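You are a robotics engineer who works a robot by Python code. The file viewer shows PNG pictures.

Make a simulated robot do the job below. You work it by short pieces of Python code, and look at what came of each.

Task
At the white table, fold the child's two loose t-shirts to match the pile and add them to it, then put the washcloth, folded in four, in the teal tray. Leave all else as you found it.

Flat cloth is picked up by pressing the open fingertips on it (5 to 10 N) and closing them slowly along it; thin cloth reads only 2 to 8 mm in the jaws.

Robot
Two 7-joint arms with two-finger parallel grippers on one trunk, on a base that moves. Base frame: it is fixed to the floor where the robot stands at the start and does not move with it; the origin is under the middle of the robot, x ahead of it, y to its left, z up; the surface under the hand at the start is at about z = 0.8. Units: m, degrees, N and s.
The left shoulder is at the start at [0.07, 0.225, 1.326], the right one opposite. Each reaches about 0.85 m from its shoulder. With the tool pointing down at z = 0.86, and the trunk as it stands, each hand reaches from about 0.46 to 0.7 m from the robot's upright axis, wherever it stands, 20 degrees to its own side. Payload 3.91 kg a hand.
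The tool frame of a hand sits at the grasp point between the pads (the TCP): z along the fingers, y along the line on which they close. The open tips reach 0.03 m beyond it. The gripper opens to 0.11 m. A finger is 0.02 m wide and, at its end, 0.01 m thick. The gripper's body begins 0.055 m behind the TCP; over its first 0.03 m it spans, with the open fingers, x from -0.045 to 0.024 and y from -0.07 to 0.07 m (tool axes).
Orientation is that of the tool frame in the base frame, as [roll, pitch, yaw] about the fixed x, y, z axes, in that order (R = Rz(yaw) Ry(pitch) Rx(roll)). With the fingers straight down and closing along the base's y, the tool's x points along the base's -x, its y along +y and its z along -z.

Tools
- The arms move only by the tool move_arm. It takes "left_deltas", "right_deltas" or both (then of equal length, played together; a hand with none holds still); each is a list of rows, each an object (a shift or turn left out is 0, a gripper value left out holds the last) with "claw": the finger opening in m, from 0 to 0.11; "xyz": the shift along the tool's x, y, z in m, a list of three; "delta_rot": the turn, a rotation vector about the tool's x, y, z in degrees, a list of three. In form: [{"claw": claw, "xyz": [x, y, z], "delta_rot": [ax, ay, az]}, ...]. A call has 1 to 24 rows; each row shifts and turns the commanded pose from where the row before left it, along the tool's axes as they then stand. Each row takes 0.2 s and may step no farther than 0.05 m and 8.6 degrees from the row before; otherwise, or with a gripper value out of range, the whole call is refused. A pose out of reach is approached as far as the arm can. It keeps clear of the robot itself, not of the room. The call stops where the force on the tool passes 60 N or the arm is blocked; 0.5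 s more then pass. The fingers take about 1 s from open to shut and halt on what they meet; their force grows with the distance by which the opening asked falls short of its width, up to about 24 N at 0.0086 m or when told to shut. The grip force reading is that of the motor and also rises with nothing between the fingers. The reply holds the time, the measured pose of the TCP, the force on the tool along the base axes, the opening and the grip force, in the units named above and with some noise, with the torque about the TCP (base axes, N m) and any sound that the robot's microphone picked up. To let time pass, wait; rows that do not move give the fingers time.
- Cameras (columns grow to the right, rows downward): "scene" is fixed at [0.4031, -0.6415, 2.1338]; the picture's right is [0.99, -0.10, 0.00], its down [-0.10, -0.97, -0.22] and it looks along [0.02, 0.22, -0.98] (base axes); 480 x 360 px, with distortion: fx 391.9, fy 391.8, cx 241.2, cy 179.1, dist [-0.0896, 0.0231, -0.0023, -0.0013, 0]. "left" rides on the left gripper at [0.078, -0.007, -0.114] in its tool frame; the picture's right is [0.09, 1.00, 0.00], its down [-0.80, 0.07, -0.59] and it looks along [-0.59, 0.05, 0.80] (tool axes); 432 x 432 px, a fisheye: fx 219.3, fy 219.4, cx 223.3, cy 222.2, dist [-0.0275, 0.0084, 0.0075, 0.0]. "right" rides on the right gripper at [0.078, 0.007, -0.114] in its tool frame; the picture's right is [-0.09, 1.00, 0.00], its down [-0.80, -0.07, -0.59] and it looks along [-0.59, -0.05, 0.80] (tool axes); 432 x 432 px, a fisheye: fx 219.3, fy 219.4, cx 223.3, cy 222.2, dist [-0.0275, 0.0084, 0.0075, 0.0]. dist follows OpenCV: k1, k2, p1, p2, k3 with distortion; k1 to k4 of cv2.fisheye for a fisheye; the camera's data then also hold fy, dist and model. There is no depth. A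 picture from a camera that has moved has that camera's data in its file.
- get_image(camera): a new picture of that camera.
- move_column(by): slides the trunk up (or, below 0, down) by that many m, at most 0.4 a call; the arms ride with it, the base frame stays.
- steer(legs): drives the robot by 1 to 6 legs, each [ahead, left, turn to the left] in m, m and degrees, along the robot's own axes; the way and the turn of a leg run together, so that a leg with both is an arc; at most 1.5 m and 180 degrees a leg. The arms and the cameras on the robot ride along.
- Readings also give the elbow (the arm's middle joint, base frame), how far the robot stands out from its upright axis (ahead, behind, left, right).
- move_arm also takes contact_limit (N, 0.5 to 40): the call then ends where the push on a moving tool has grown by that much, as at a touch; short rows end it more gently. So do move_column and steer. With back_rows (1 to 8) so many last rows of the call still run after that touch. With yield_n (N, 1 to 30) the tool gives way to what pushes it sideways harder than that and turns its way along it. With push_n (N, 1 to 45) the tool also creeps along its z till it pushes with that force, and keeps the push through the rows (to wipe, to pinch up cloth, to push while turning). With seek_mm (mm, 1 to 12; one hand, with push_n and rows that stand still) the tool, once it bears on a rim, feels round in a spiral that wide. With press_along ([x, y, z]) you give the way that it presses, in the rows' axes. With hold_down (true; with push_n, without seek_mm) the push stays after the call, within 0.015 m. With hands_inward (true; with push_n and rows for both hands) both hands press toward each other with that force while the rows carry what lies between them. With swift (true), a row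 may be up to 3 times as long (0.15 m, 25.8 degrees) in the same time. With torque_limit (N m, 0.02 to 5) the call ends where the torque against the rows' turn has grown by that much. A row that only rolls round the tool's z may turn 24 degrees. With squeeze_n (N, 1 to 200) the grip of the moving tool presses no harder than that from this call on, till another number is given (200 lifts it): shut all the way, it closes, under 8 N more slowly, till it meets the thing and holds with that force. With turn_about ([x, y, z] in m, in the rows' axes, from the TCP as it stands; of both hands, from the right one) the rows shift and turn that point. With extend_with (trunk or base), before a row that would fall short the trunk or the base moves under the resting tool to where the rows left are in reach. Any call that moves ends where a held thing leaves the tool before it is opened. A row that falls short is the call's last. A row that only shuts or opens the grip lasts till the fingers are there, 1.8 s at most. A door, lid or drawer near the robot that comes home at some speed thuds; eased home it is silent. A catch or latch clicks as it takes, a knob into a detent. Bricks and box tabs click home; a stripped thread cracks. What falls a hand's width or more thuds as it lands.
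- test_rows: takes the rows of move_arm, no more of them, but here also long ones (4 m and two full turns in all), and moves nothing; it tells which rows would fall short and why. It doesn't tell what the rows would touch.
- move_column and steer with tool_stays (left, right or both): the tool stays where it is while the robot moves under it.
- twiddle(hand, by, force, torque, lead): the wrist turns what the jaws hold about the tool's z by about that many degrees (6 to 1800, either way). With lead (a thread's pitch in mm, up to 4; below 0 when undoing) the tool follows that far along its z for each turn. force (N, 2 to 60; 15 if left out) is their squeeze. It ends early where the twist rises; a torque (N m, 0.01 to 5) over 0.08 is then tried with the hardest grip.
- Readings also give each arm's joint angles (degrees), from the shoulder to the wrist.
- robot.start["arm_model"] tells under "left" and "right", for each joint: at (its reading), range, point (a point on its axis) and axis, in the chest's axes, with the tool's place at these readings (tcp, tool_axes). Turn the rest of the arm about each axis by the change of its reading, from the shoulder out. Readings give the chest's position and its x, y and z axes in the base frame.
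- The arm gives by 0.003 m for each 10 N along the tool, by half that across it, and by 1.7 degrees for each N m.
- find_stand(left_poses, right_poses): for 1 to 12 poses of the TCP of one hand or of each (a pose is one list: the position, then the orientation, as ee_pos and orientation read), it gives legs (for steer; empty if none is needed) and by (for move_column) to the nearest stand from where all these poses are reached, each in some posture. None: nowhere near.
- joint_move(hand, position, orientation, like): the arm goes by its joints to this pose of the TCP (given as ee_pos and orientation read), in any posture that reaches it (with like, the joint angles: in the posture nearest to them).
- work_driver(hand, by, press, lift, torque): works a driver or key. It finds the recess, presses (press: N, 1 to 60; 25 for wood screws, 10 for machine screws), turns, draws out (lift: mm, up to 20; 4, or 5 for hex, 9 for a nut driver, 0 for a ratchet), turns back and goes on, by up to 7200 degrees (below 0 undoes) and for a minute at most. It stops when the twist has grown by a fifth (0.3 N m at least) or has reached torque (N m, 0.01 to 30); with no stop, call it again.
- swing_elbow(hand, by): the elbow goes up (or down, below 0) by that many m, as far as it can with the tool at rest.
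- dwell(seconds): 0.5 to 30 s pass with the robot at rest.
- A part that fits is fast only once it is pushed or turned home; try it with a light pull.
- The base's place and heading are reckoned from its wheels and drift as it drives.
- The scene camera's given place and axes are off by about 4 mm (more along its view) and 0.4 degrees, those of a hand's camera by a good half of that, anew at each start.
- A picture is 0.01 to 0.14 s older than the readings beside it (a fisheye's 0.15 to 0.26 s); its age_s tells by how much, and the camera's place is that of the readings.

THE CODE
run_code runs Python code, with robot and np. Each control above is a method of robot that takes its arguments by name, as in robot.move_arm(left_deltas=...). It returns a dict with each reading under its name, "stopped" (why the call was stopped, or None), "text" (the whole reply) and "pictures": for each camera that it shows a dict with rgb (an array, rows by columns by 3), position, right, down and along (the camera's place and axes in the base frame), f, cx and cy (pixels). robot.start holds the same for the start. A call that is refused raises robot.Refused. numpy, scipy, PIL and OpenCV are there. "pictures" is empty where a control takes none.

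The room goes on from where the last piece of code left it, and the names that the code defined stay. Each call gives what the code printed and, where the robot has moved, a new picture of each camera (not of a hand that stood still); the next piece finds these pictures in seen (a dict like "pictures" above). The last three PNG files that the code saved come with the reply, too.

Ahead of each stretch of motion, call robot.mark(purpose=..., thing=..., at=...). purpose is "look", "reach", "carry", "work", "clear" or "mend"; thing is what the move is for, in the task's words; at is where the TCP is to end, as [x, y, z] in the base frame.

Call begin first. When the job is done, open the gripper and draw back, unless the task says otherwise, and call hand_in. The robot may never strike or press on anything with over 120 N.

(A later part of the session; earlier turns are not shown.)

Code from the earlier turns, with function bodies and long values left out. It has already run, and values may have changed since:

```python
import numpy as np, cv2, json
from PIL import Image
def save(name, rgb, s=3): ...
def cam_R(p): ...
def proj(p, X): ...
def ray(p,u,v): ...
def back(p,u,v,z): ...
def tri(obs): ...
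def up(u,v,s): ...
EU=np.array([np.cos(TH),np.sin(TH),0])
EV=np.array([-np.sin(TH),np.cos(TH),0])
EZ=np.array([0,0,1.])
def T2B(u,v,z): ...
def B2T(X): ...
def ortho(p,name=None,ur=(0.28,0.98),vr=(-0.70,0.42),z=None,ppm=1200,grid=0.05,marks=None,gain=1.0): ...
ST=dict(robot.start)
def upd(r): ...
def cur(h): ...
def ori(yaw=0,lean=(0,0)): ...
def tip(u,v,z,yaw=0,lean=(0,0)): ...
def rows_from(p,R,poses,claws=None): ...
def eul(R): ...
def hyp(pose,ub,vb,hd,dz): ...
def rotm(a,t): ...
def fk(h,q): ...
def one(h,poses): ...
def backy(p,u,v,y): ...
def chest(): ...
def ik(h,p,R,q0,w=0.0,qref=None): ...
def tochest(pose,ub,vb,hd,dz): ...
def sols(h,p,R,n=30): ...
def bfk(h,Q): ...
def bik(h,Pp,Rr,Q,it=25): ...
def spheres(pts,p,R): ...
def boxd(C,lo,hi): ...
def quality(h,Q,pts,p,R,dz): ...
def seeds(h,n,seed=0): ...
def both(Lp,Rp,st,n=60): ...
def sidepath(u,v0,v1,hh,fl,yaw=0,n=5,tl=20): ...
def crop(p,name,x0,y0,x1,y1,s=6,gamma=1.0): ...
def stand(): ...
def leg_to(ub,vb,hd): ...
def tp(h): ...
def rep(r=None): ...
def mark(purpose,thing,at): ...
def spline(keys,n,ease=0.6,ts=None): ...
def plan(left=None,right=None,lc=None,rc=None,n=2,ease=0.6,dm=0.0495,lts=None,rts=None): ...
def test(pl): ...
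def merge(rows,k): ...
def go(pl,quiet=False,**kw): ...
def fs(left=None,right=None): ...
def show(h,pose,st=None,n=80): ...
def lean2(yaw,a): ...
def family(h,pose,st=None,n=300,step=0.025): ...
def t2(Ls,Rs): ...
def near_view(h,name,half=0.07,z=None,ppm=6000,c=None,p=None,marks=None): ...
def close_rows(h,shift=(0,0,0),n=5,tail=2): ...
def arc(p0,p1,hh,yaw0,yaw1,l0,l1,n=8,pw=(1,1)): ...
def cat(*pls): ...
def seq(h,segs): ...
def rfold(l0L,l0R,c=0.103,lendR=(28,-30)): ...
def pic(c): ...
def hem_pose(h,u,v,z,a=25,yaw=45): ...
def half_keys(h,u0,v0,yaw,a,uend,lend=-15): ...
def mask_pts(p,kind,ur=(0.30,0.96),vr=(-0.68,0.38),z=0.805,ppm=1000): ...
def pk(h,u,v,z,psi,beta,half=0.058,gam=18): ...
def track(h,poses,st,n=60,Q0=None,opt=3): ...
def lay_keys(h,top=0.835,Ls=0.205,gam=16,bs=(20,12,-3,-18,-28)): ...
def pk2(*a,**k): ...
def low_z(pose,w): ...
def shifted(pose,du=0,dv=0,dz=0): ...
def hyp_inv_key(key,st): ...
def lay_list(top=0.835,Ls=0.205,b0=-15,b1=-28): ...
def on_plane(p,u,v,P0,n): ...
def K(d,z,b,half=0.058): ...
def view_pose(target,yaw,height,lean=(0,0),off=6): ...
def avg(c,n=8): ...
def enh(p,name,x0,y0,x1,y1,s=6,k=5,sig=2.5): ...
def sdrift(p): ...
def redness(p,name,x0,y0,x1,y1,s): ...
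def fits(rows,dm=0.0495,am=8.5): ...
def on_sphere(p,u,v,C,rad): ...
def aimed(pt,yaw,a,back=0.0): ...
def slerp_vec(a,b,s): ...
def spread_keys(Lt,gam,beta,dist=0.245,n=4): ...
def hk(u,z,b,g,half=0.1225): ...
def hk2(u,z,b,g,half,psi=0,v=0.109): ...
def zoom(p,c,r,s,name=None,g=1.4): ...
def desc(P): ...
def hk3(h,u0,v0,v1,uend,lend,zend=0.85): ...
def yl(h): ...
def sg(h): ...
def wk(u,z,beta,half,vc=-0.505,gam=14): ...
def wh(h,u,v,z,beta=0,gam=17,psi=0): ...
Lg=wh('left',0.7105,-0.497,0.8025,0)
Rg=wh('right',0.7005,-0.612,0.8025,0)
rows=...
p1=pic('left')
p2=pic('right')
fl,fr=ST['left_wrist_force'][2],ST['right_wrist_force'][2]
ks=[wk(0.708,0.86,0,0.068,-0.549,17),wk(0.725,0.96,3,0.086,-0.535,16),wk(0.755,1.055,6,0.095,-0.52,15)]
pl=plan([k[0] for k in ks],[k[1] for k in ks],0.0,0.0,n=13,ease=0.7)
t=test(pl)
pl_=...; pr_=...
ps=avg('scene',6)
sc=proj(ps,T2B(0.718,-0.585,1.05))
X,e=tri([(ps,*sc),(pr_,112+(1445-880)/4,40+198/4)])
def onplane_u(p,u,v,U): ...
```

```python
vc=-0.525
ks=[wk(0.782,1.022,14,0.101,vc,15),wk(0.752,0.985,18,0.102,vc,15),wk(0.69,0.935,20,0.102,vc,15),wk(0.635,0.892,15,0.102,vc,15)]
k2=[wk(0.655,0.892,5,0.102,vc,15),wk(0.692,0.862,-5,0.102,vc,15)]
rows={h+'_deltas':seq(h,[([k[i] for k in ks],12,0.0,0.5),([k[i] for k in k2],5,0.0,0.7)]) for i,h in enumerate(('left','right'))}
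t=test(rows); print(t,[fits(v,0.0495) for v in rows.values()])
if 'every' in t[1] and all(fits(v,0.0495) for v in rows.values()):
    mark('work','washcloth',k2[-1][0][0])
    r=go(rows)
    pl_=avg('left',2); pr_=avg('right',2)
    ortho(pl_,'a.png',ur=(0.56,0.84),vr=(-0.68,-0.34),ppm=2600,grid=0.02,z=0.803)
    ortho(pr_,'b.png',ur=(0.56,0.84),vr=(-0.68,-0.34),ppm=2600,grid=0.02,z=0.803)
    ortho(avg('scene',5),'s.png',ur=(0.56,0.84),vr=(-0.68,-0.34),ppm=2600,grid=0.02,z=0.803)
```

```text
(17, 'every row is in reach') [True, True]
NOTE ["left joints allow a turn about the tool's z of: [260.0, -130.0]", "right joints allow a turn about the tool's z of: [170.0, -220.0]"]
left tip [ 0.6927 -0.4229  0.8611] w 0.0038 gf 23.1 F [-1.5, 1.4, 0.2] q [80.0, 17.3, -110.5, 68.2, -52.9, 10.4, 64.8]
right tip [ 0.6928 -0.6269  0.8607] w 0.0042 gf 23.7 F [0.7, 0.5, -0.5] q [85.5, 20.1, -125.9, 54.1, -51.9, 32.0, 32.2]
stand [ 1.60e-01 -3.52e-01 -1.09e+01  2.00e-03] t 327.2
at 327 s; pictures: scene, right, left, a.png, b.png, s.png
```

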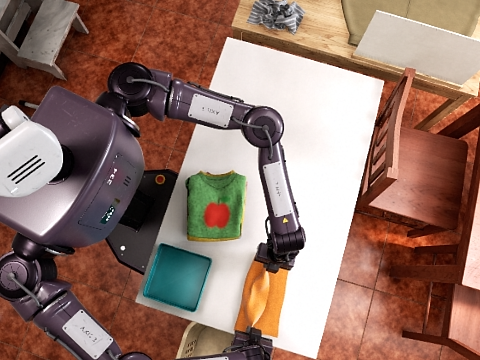

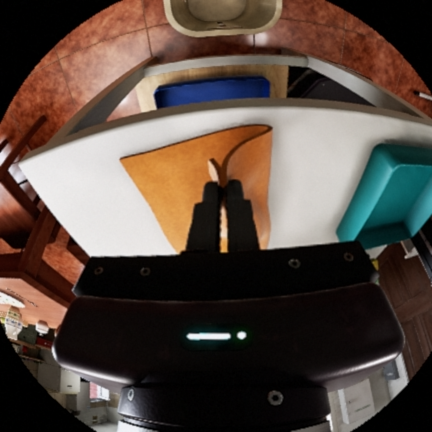

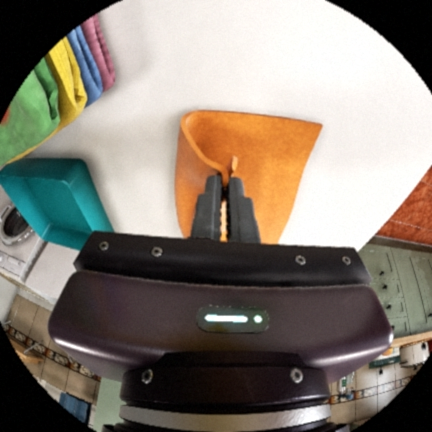

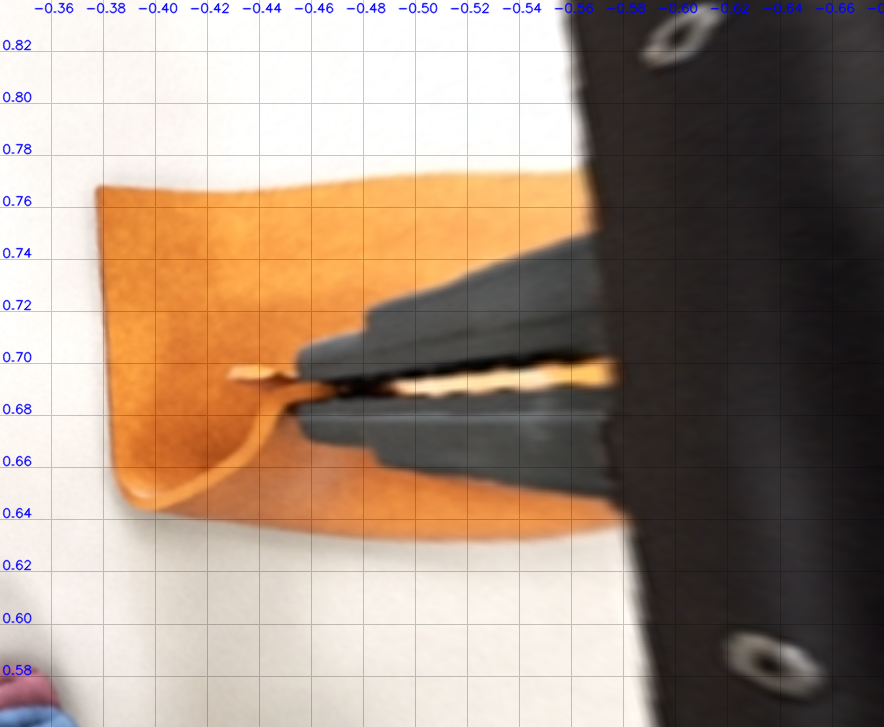

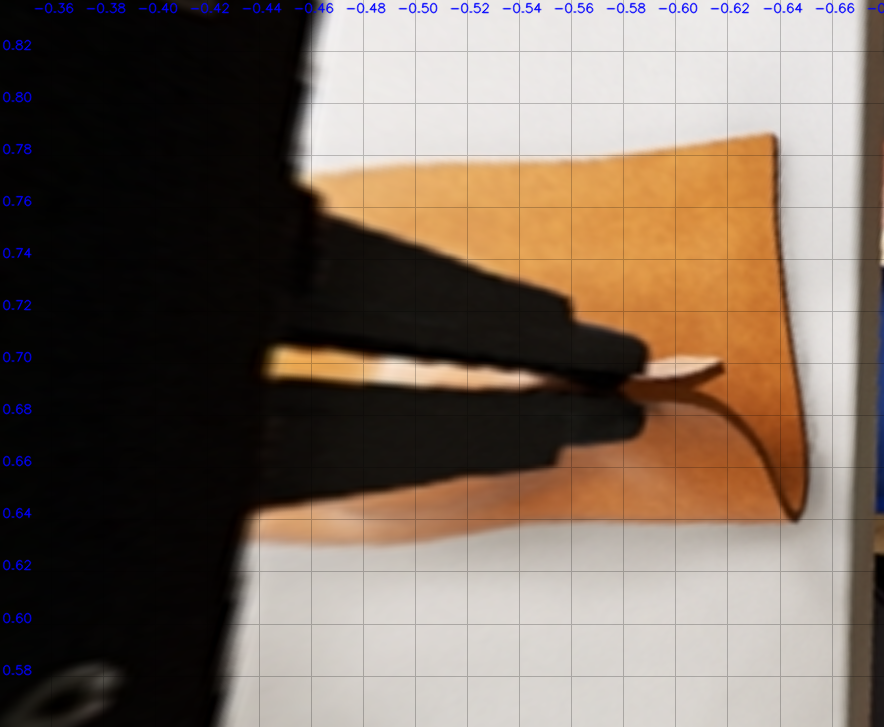

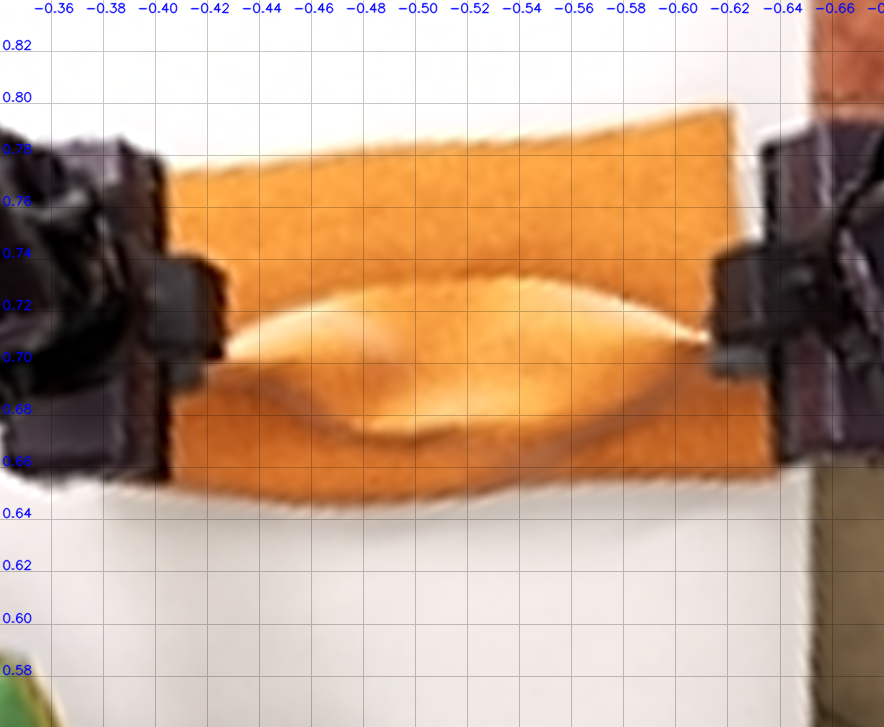

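```python
Lk=[wh('left',0.712,-0.408,0.84,-4,15,4),wh('left',0.724,-0.399,0.815,-3,15,4)]
Rk=[wh('right',0.724,-0.624,0.84,-3,15,4),wh('right',0.744,-0.621,0.815,0,15,4)]
pl=plan(Lk,Rk,0.0,0.0,n=6,ease=0.7); t=test(pl); print(t)
if 'every' in t[1]:
    mark('work','washcloth',Lk[-1][0])
    r=go(pl)
    pl_=avg('left',2); pr_=avg('right',2)
    ortho(pl_,'a.png',ur=(0.62,0.82),vr=(-0.52,-0.34),ppm=4000,grid=0.02,z=0.805)
    ortho(pr_,'b.png',ur=(0.62,0.82),vr=(-0.68,-0.50),ppm=4000,grid=0.02,z=0.805)
    ortho(avg('scene',5),'s.png',ur=(0.56,0.84),vr=(-0.68,-0.34),ppm=2600,grid=0.02,z=0.805)
```

```text
(6, 'every row is in reach')
NOTE ["left joints allow a turn about the tool's z of: [260.0, -210.0]", "right joints allow a turn about the tool's z of: [140.0, -210.0]"]
left tip [ 0.7251 -0.3994  0.8157] w 0.0038 gf 23.1 F [-1.1, -2.1, 2.6] q [75.9, 15.2, -114.0, 57.9, -47.4, 12.3, 63.1]
right tip [ 0.7461 -0.6201  0.815 ] w 0.0042 gf 23.7 F [1.4, 2.6, 2.1] q [73.8, 3.3, -136.8, 21.7, -42.0, 47.7, 28.9]
stand [ 1.60e-01 -3.52e-01 -1.09e+01  1.00e-03] t 329.1
at 329 s; pictures: scene, right, left, a.png, b.png, s.png
```

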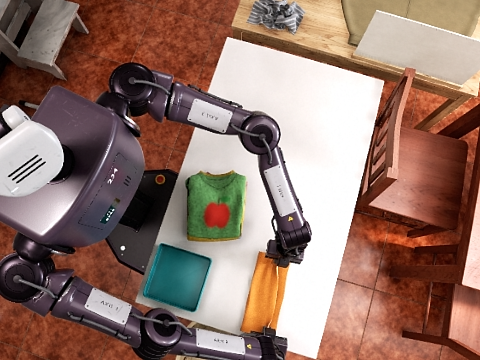

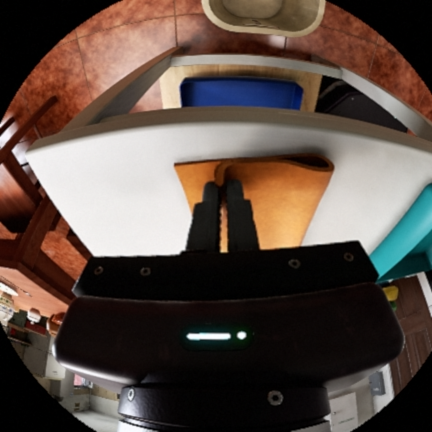

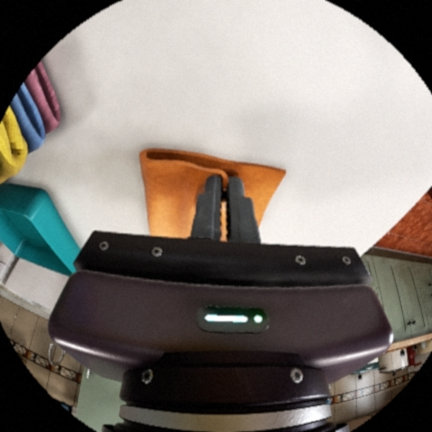

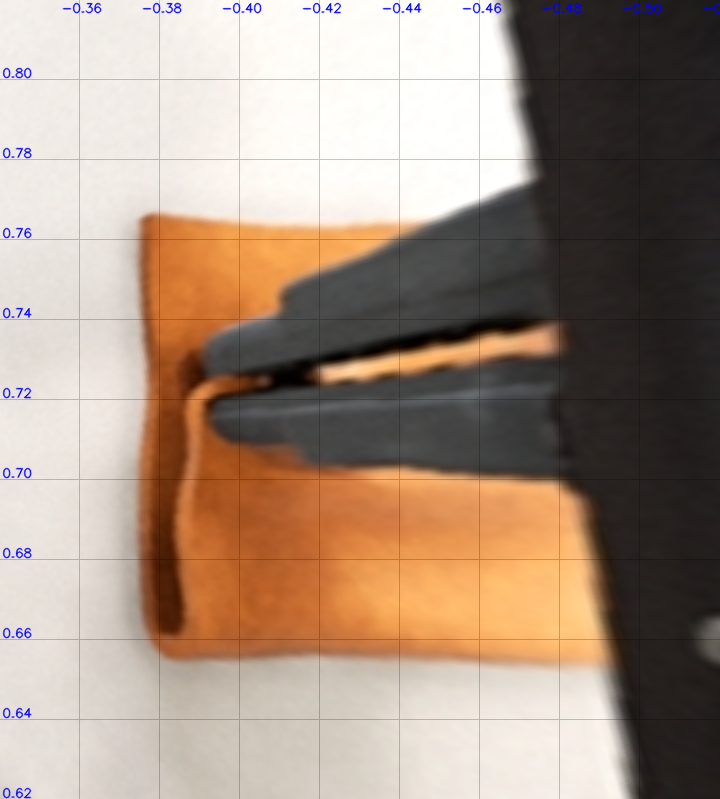

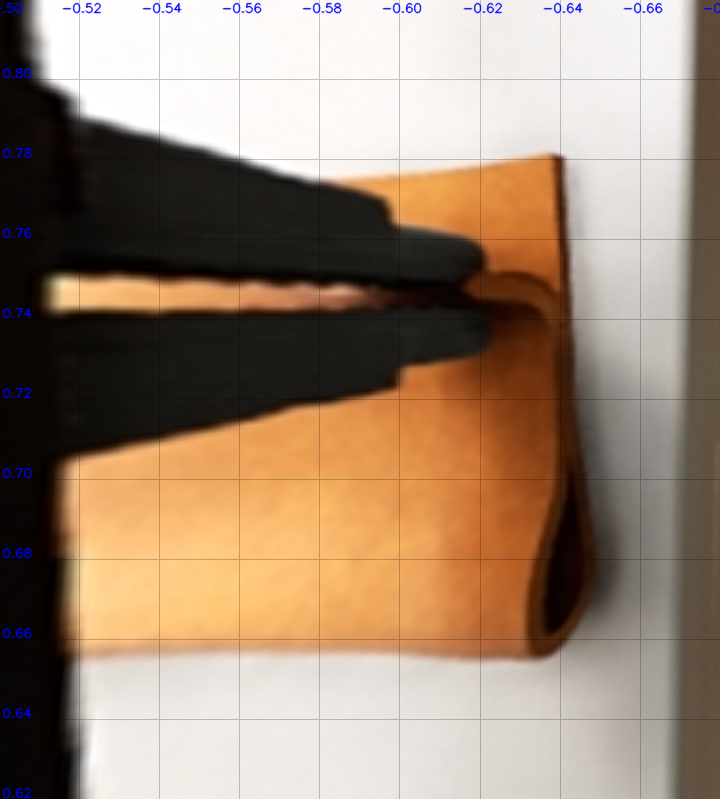

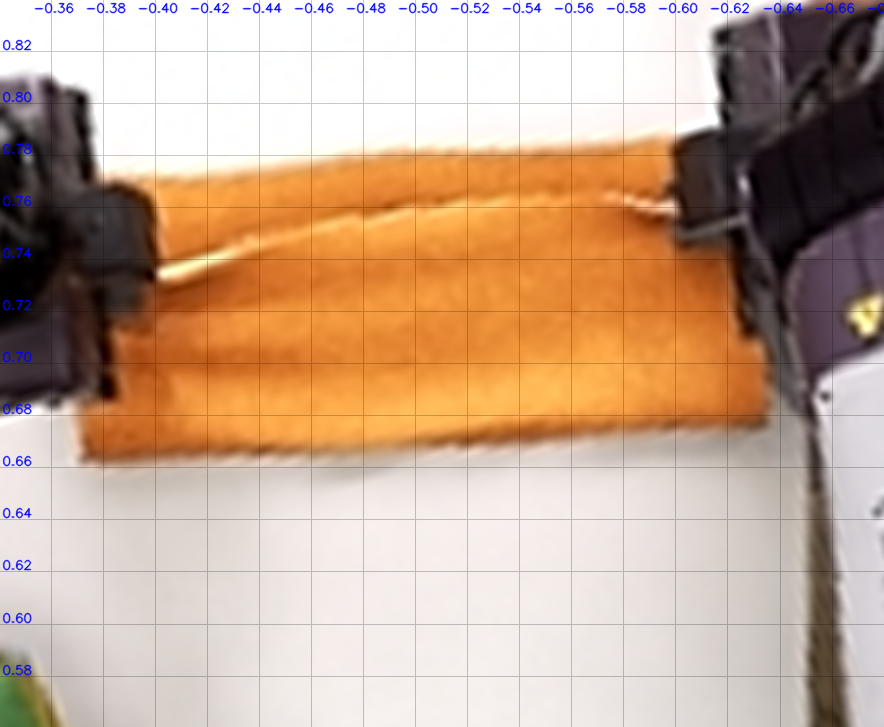

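```python
La=wh('left',0.733,-0.398,0.823,0,15,4); Ra=wh('right',0.752,-0.621,0.823,4,15,4)
Lb=wh('left',0.748,-0.396,0.829,4,15,4); Rb=wh('right',0.766,-0.622,0.829,9,15,4)
Lc=[wh('left',0.745,-0.385,0.87,6,16,4),wh('left',0.69,-0.29,0.95,10,18,4)]
Rc=[tip(0.76,-0.622,0.868,75,(11,11)),tip(0.735,-0.612,0.872,38,(12,5)),tip(0.722,-0.608,0.85,4,(13,1))]
L=seq('left',[([La],3,0.022,0.3),([Lb],2,0.036,0.0),(Lc,13,0.04,0.5)])
R=seq('right',[([Ra],3,0.022,0.3),([Rb],2,0.036,0.0),(Rc,13,0.048,0.4)])
for rr in(L,R):
    for j in range(5): rr[j]['claw']=float(0.004+0.032*(j+1)/5)
rows={'left_deltas':L,'right_deltas':R}
t=test(rows); print(t,[fits(v,0.0495) for v in rows.values()])
print([round(float(np.linalg.norm(x.get('delta_rot',[0,0,0]))),1) for x in R])
```

```text
(18, 'every row is in reach') [True, False]
[1.3, 1.6, 1.3, 2.5, 2.5, 4.4, 5.4, 6.3, 7.3, 8.2, 8.6, 8.7, 8.6, 8.2, 7.6, 6.8, 5.8, 4.8]
at 329 s; pictures: scene
```

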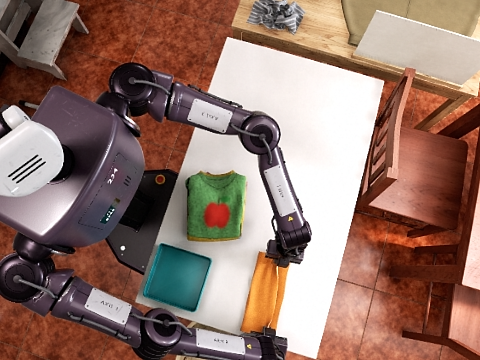

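```python
mark('clear','washcloth',Lb[0])
r=go({k:v[:5] for k,v in rows.items()})
pl_=avg('left',2); pr_=avg('right',2)
ortho(pl_,'a.png',ur=(0.62,0.82),vr=(-0.52,-0.34),ppm=4000,grid=0.02,z=0.805)
ortho(pr_,'b.png',ur=(0.62,0.82),vr=(-0.68,-0.50),ppm=4000,grid=0.02,z=0.805)
ortho(avg('scene',5),'s.png',ur=(0.56,0.84),vr=(-0.68,-0.34),ppm=2600,grid=0.02,z=0.805)
```

```text
NOTE ["left joints allow a turn about the tool's z of: [260.0, -220.0]", "right joints allow a turn about the tool's z of: [210.0, -220.0]"]
left tip [ 0.7464 -0.3957  0.8294] w 0.0361 gf 0.0 F [-1.2, 1.6, -0.8] q [78.0, 17.8, -114.0, 63.3, -45.1, 4.6, 63.3]
right tip [ 0.7634 -0.6235  0.8299] w 0.0365 gf 0.0 F [0.8, 1.4, -1.2] q [77.5, 15.0, -120.8, 39.6, -43.0, 27.2, 22.4]
stand [  0.16   -0.352 -10.9     0.   ] t 331.3
at 331 s; pictures: scene, right, left, a.png, b.png, s.png
```

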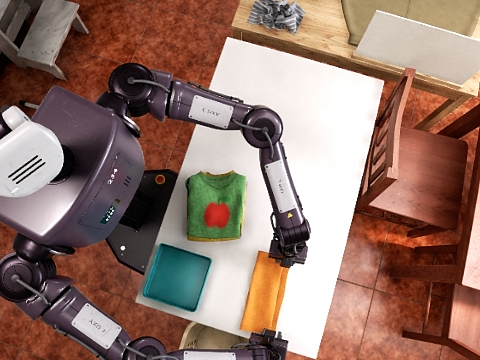

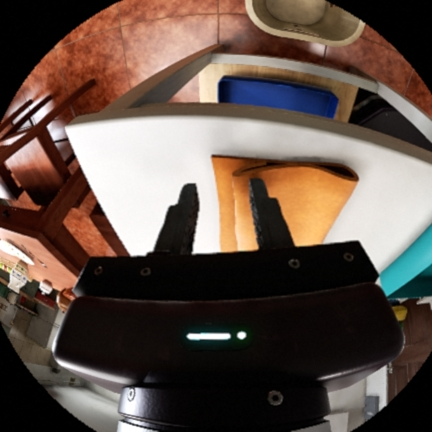

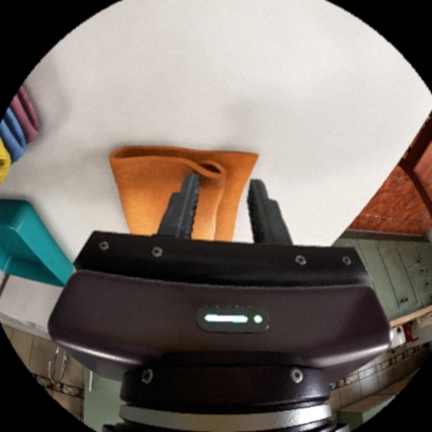

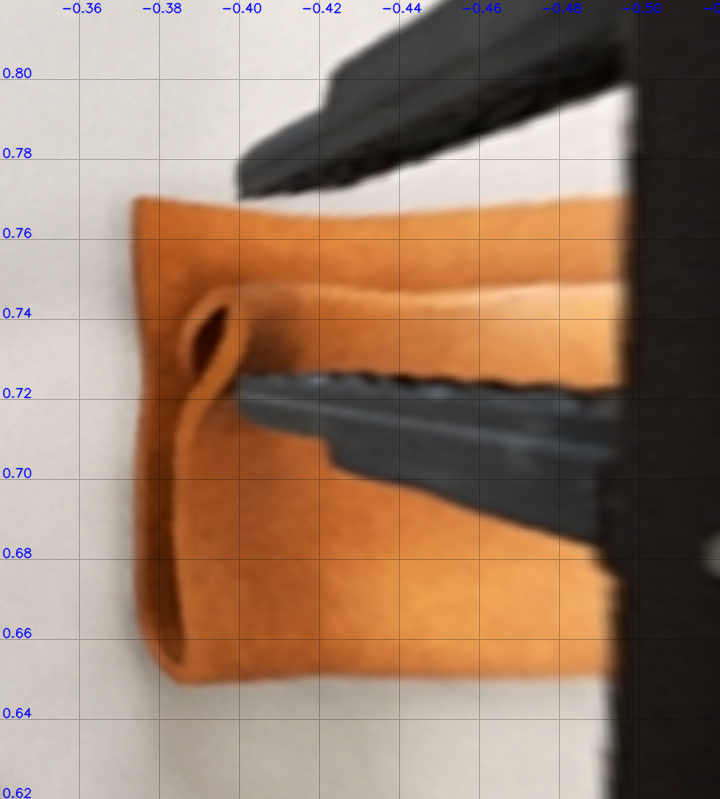

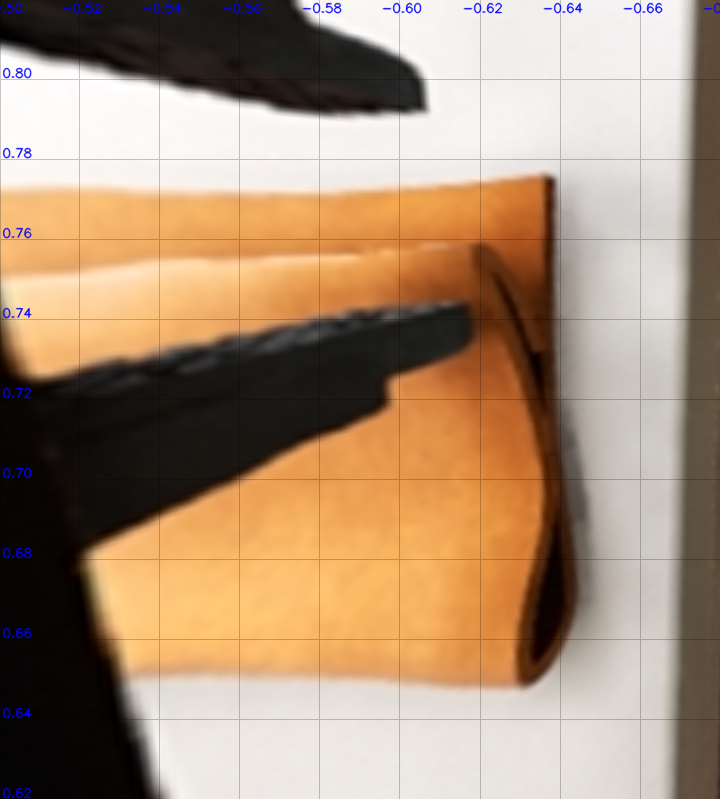

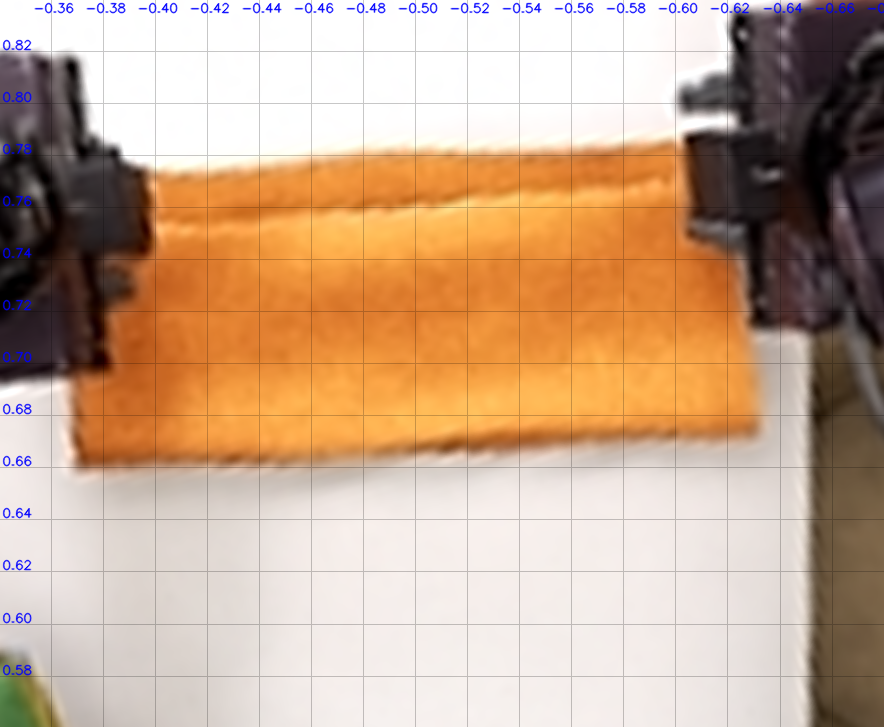

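```python
def side(p,vplane,ur,zr,name,ppm=6000,gain=1.3,axis='v'):
    H=int((zr[1]-zr[0])*ppm); W=int((ur[1]-ur[0])*ppm)
    uu=ur[0]+(np.arange(W)+.5)/ppm; zz=zr[1]-(np.arange(H)+.5)/ppm
    Z,U=np.meshgrid(zz,uu,indexing='ij')
    X=(U[...,None]*EU+vplane*EV if axis=='v' else U[...,None]*EV+vplane*EU)+Z[...,None]*EZ
    m=proj(p,X).astype(np.float32)
    im=cv2.remap(p['rgb'],m[...,0],m[...,1],cv2.INTER_CUBIC); im=np.clip(im.astype(float)*gain,0,255).astype(np.uint8)
    ov=im.copy()
    for g in np.arange(np.ceil(ur[0]/0.01)*0.01,ur[1],0.01): x=int((g-ur[0])*ppm); cv2.line(ov,(x,0),(x,H),(0,0,0),1)
    for g in np.arange(np.ceil(zr[0]/0.01)*0.01,zr[1],0.01): y=int((zr[1]-g)*ppm); cv2.line(ov,(0,y),(W,y),(0,0,0),1)
    im=cv2.addWeighted(ov,0.25,im,0.75,0)
    for g in np.arange(np.ceil(ur[0]/0.02)*0.02,ur[1],0.02): cv2.putText(im,'%.2f'%g,(int((g-ur[0])*ppm)-16,H-4),0,0.42,(0,0,255),1,cv2.LINE_AA)
    for g in np.arange(np.ceil(zr[0]/0.01)*0.01,zr[1],0.01): cv2.putText(im,'%.2f'%g,(2,int((zr[1]-g)*ppm)-2),0,0.42,(0,0,255),1,cv2.LINE_AA)
    if name: Image.fromarray(im).save(name)
    return im
pl_=avg('left',6); pr_=avg('right',6)
a=side(pl_,-0.376,(0.63,0.81),(0.785,0.855),None); b=side(pr_,-0.640,(0.63,0.81),(0.785,0.855),None,gain=1.8)
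Image.fromarray(np.vstack([a,b])).save('a.png')
Image.fromarray(np.hstack([np.array(zoom(pl_,(205,180),45,9,g=1.2)),np.array(zoom(pr_,(245,180),45,9,g=1.6))])).save('h.png')
```

```text
at 331 s; pictures: a.png, h.png
```

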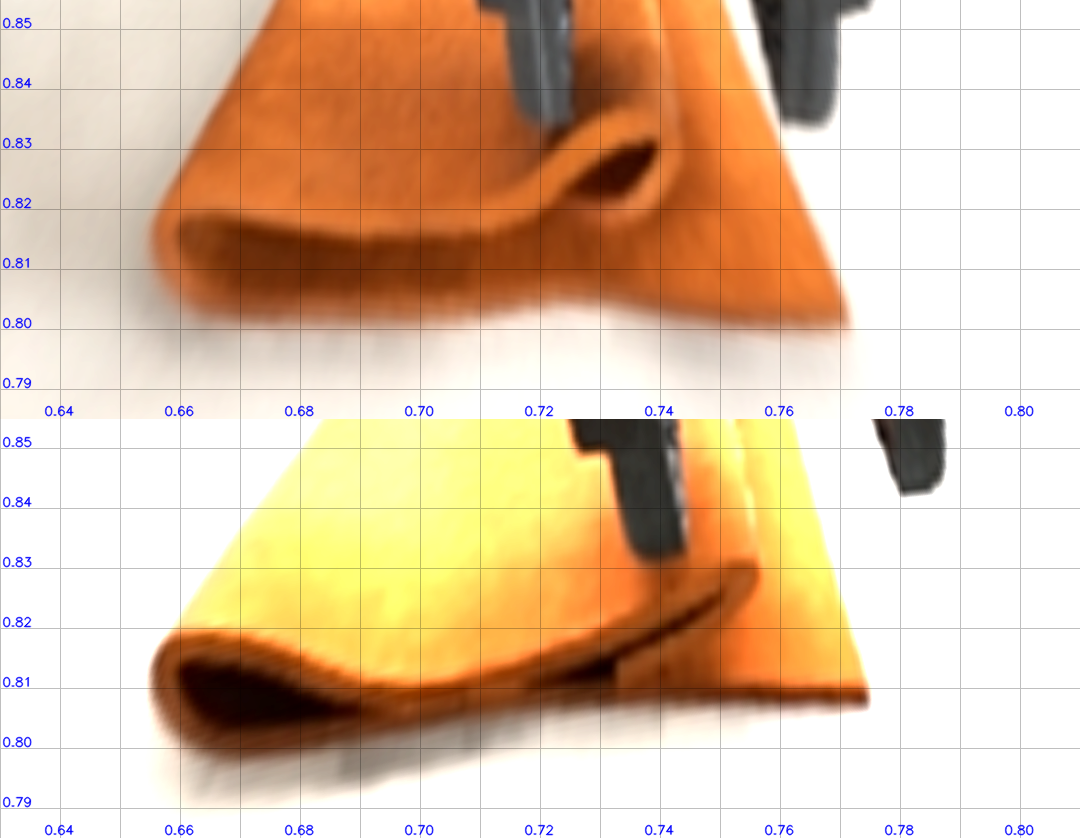

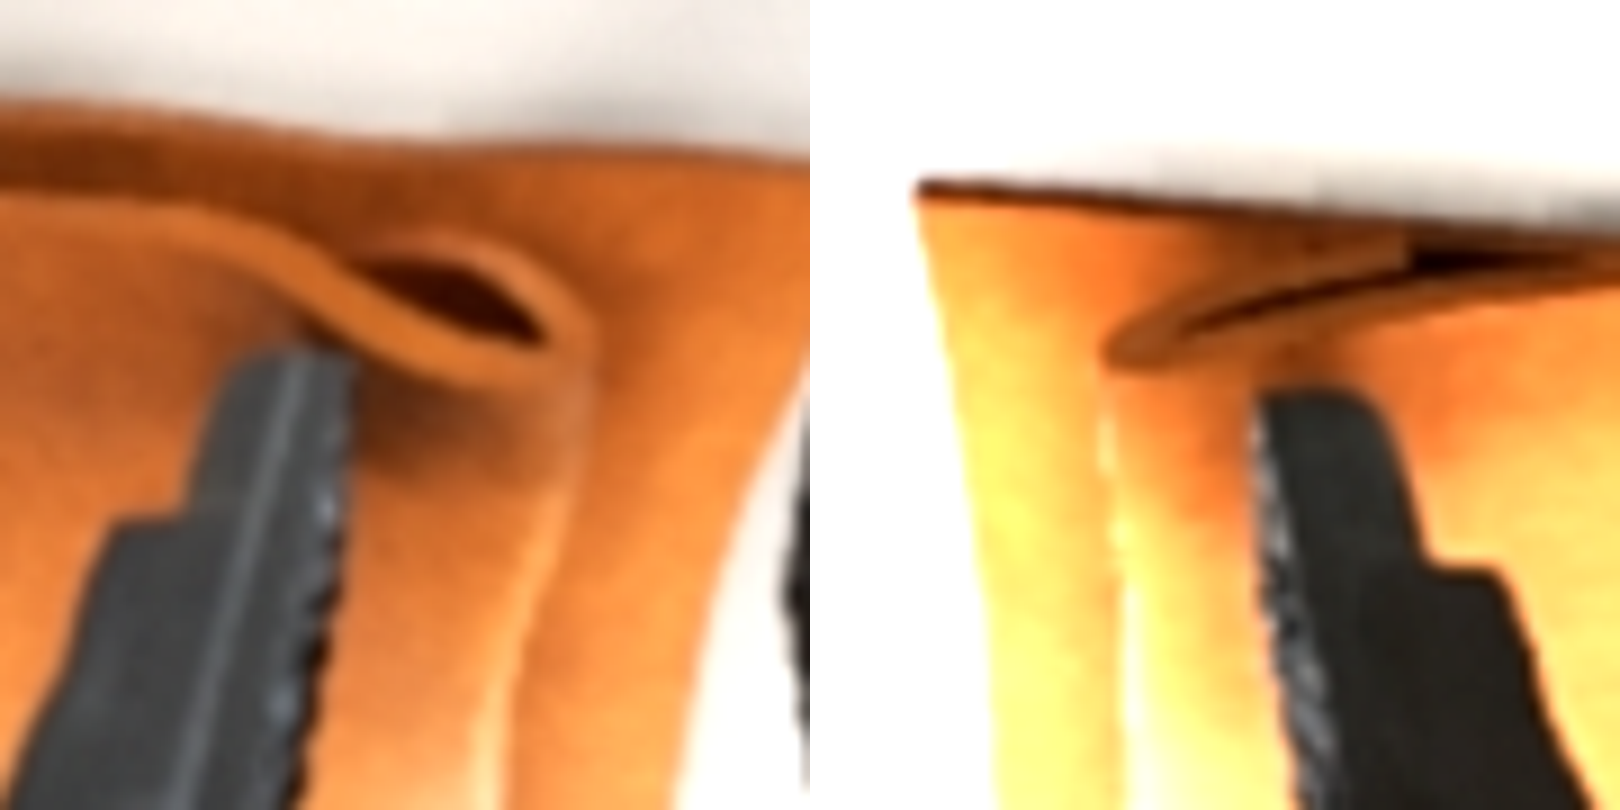

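```python
Lg=wh('left',0.738,-0.398,0.8145,2,15,3); Rg=wh('right',0.752,-0.620,0.8145,4,15,3)
Lg2=wh('left',0.731,-0.398,0.8145,2,15,3); Rg2=wh('right',0.744,-0.620,0.8145,4,15,3)
rows={}
for h,G,G2 in(('left',Lg,Lg2),('right',Rg,Rg2)):
    rr=seq(h,[([G],2,0.036,0.3),([G2],4,0.005,0.3)])
    for j in range(4): rr[2+j]['claw']=float(0.036-0.031*(j+1)/4)
    rows[h+'_deltas']=rr
t=test(rows); print(t)
if 'every' in t[1]:
    mark('mend','washcloth',Lg2[0])
    r=go(rows)
    pl_=avg('left',3); pr_=avg('right',3)
    a=side(pl_,-0.378,(0.63,0.81),(0.785,0.855),None); b=side(pr_,-0.638,(0.63,0.81),(0.785,0.855),None,gain=1.8)
    Image.fromarray(np.vstack([a,b])).save('a.png')
```

```text
(6, 'every row is in reach')
NOTE ["left joints allow a turn about the tool's z of: [260.0, -210.0]", "right joints allow a turn about the tool's z of: [170.0, -220.0]"]
left tip [ 0.7309 -0.3977  0.8146] w 0.0087 gf 9.8 F [1.9, 0.2, 0.2] q [76.2, 17.5, -114.0, 63.1, -44.5, 4.9, 62.6]
right tip [ 0.7444 -0.6202  0.8145] w 0.0061 gf 2.6 F [1.0, 0.1, 0.6] q [75.5, 11.8, -122.6, 34.5, -46.0, 31.6, 22.6]
stand [  0.16   -0.352 -10.9     0.   ] t 332.8
at 333 s; pictures: scene, right, left, a.png
```

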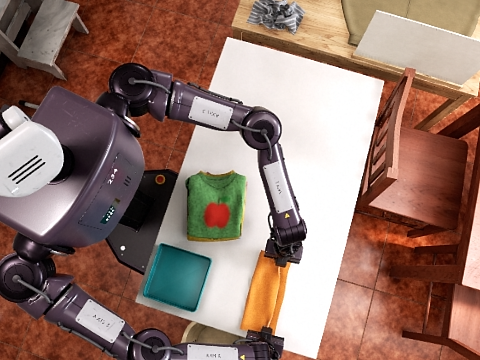

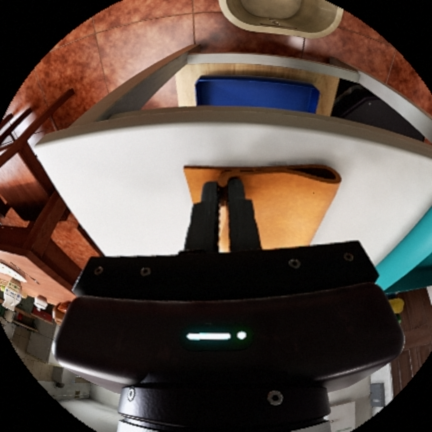

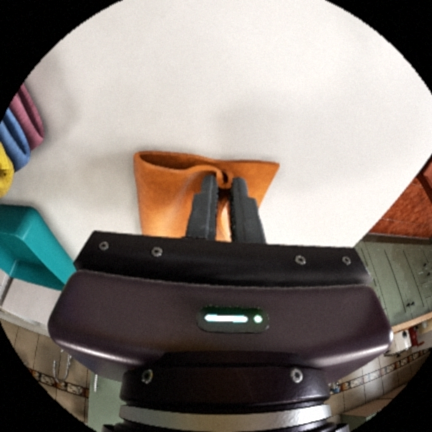

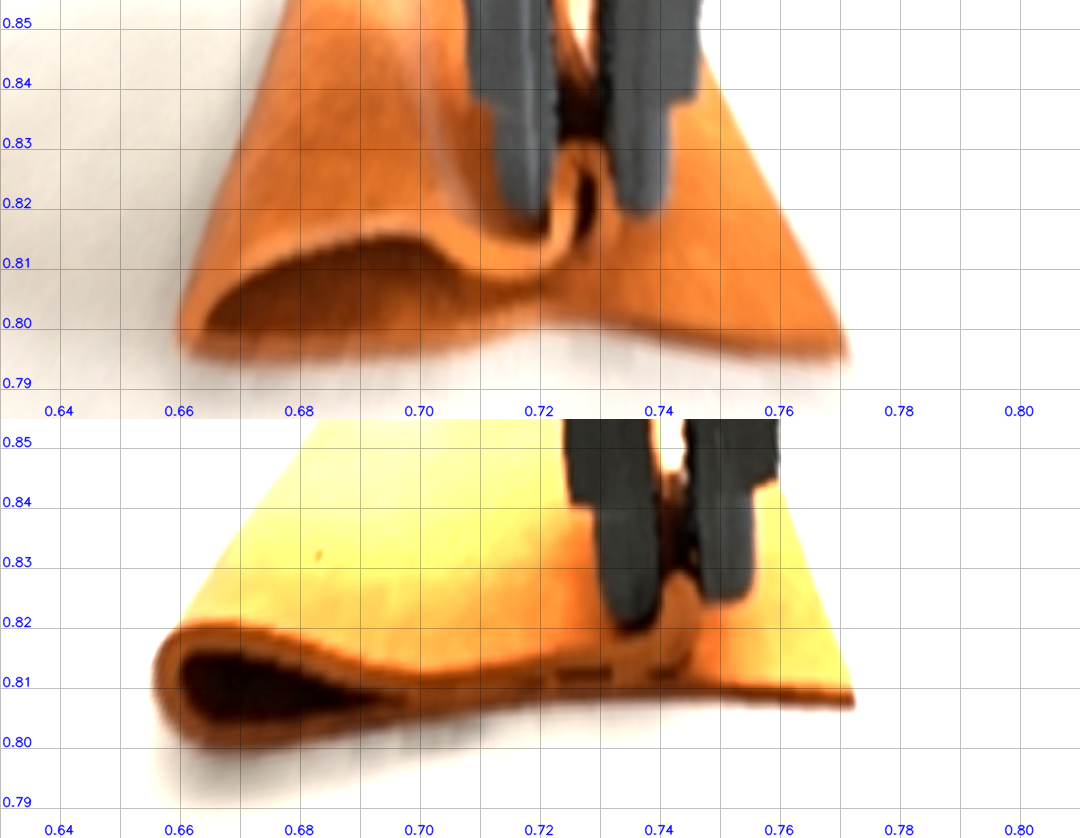

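```python
Lk=[wh('left',0.728,-0.398,0.84,12,15,3),wh('left',0.728,-0.399,0.864,24,15,3)]
Rk=[wh('right',0.74,-0.620,0.84,13,15,3),wh('right',0.738,-0.619,0.864,24,15,3)]
pl=plan(Lk,Rk,None,None,n=5,ease=0.7); t=test(pl); print(t)
if 'every' in t[1]:
    mark('mend','washcloth',Lk[-1][0])
    r=go(pl)
    pl_=avg('left',3); pr_=avg('right',3)
    a=side(pl_,-0.376,(0.63,0.81),(0.785,0.885),None,ppm=5000); b=side(pr_,-0.638,(0.63,0.81),(0.785,0.885),None,gain=1.6,ppm=5000)
    Image.fromarray(np.vstack([a,b])).save('a.png')
    ortho(avg('scene',5),'s.png',ur=(0.56,0.84),vr=(-0.68,-0.34),ppm=2600,grid=0.02,z=0.805)
```

```text
(5, 'every row is in reach')
NOTE ["left joints allow a turn about the tool's z of: [260.0, -250.0]", "right joints allow a turn about the tool's z of: [250.0, -210.0]"]
left tip [ 0.7273 -0.3995  0.8639] w 0.0065 gf 4.5 F [-0.4, 0.0, -1.1] q [81.6, 25.9, -117.4, 88.7, -36.1, -25.3, 66.7]
right tip [ 0.7373 -0.6185  0.8641] w 0.0061 gf 2.1 F [0.2, 1.5, -0.3] q [79.2, 37.4, -112.8, 74.8, -31.7, 3.0, 22.8]
stand [ 1.60e-01 -3.52e-01 -1.09e+01  1.00e-03] t 334.8
at 335 s; pictures: scene, right, left, a.png, s.png
```

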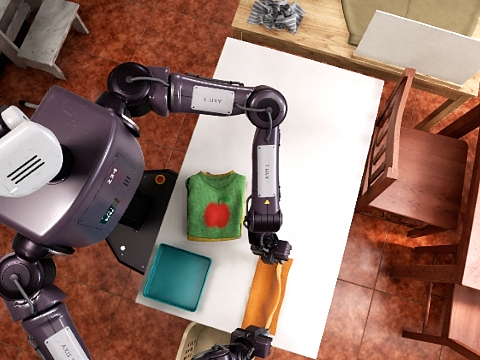

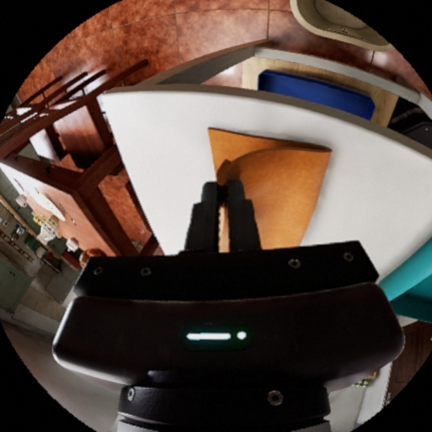

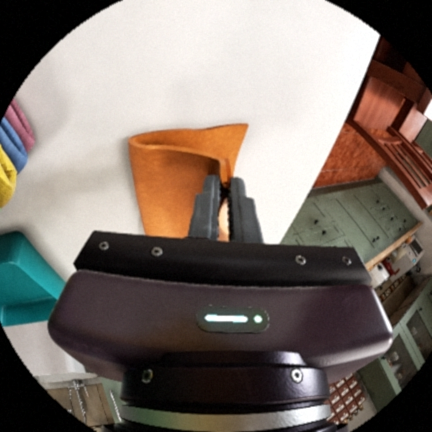

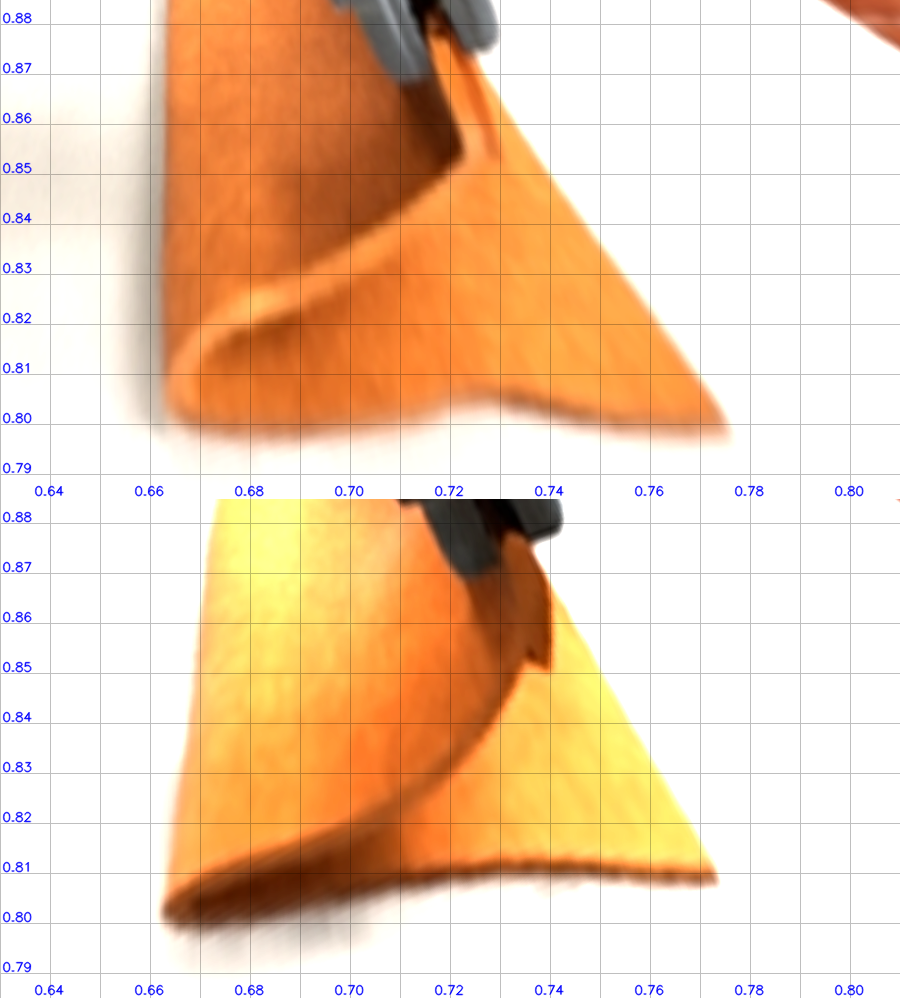

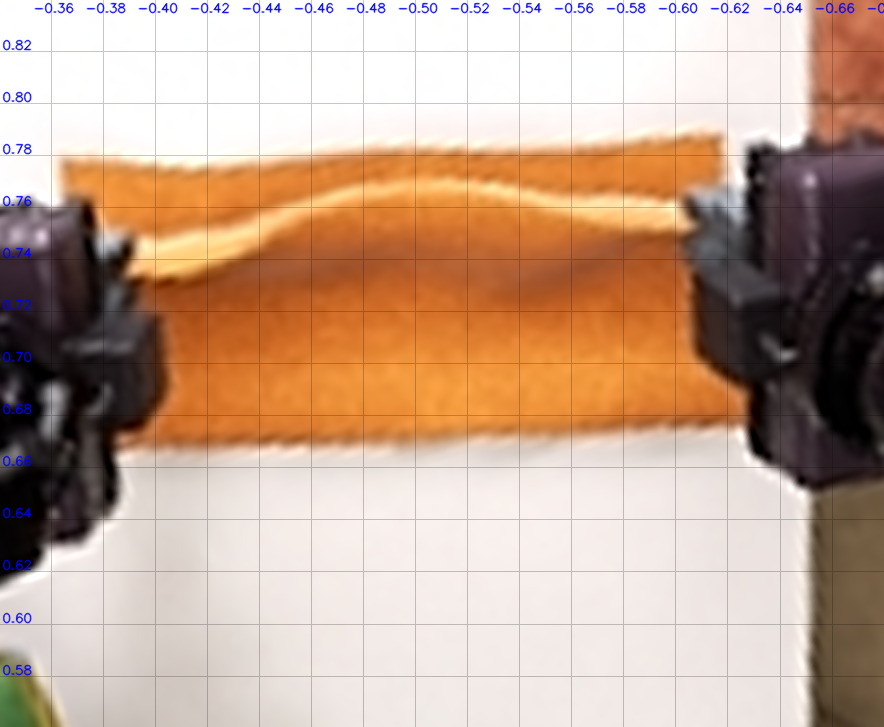

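```python
Lk=[wh('left',0.748,-0.398,0.845,24,15,2),wh('left',0.757,-0.397,0.829,24,15,2),wh('left',0.752,-0.397,0.819,20,15,2),wh('left',0.741,-0.397,0.8125,10,15,2)]
Rk=[wh('right',0.754,-0.619,0.845,24,15,2),wh('right',0.761,-0.619,0.829,24,15,2),wh('right',0.755,-0.619,0.819,20,15,2),wh('right',0.744,-0.619,0.8125,10,15,2)]
rows={h+'_deltas':seq(h,[(k[:2],4,None,0.4),(k[2:],5,None,0.4)]) for h,k in(('left',Lk),('right',Rk))}
for v in rows.values():
    for x in v: x.pop('claw',None)
t=test(rows); print(t)
if 'every' in t[1]:
    mark('mend','washcloth',Lk[-1][0])
    r=go(rows)
    pl_=avg('left',3); pr_=avg('right',3)
    a=side(pl_,-0.376,(0.63,0.81),(0.785,0.855),None); b=side(pr_,-0.638,(0.63,0.81),(0.785,0.855),None,gain=1.8)
    Image.fromarray(np.vstack([a,b])).save('a.png')
    ortho(avg('scene',5),'s.png',ur=(0.56,0.84),vr=(-0.68,-0.34),ppm=2600,grid=0.02,z=0.805)
```

```text
(9, 'every row is in reach')
NOTE ["left joints allow a turn about the tool's z of: [250.0, -230.0]", "right joints allow a turn about the tool's z of: [300.0, -220.0]"]
left tip [ 0.7417 -0.3969  0.8139] w 0.0068 gf 5.2 F [1.5, 0.6, 3.5] q [76.8, 19.3, -116.3, 68.1, -39.1, -3.2, 62.5]
right tip [ 0.745  -0.6193  0.8125] w 0.0061 gf 2.0 F [0.2, 0.7, 0.6] q [74.8, 19.9, -115.3, 46.5, -42.4, 19.7, 22.0]
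stand [ 1.60e-01 -3.52e-01 -1.09e+01  1.00e-03] t 337.3
at 337 s; pictures: scene, right, left, a.png, s.png
```

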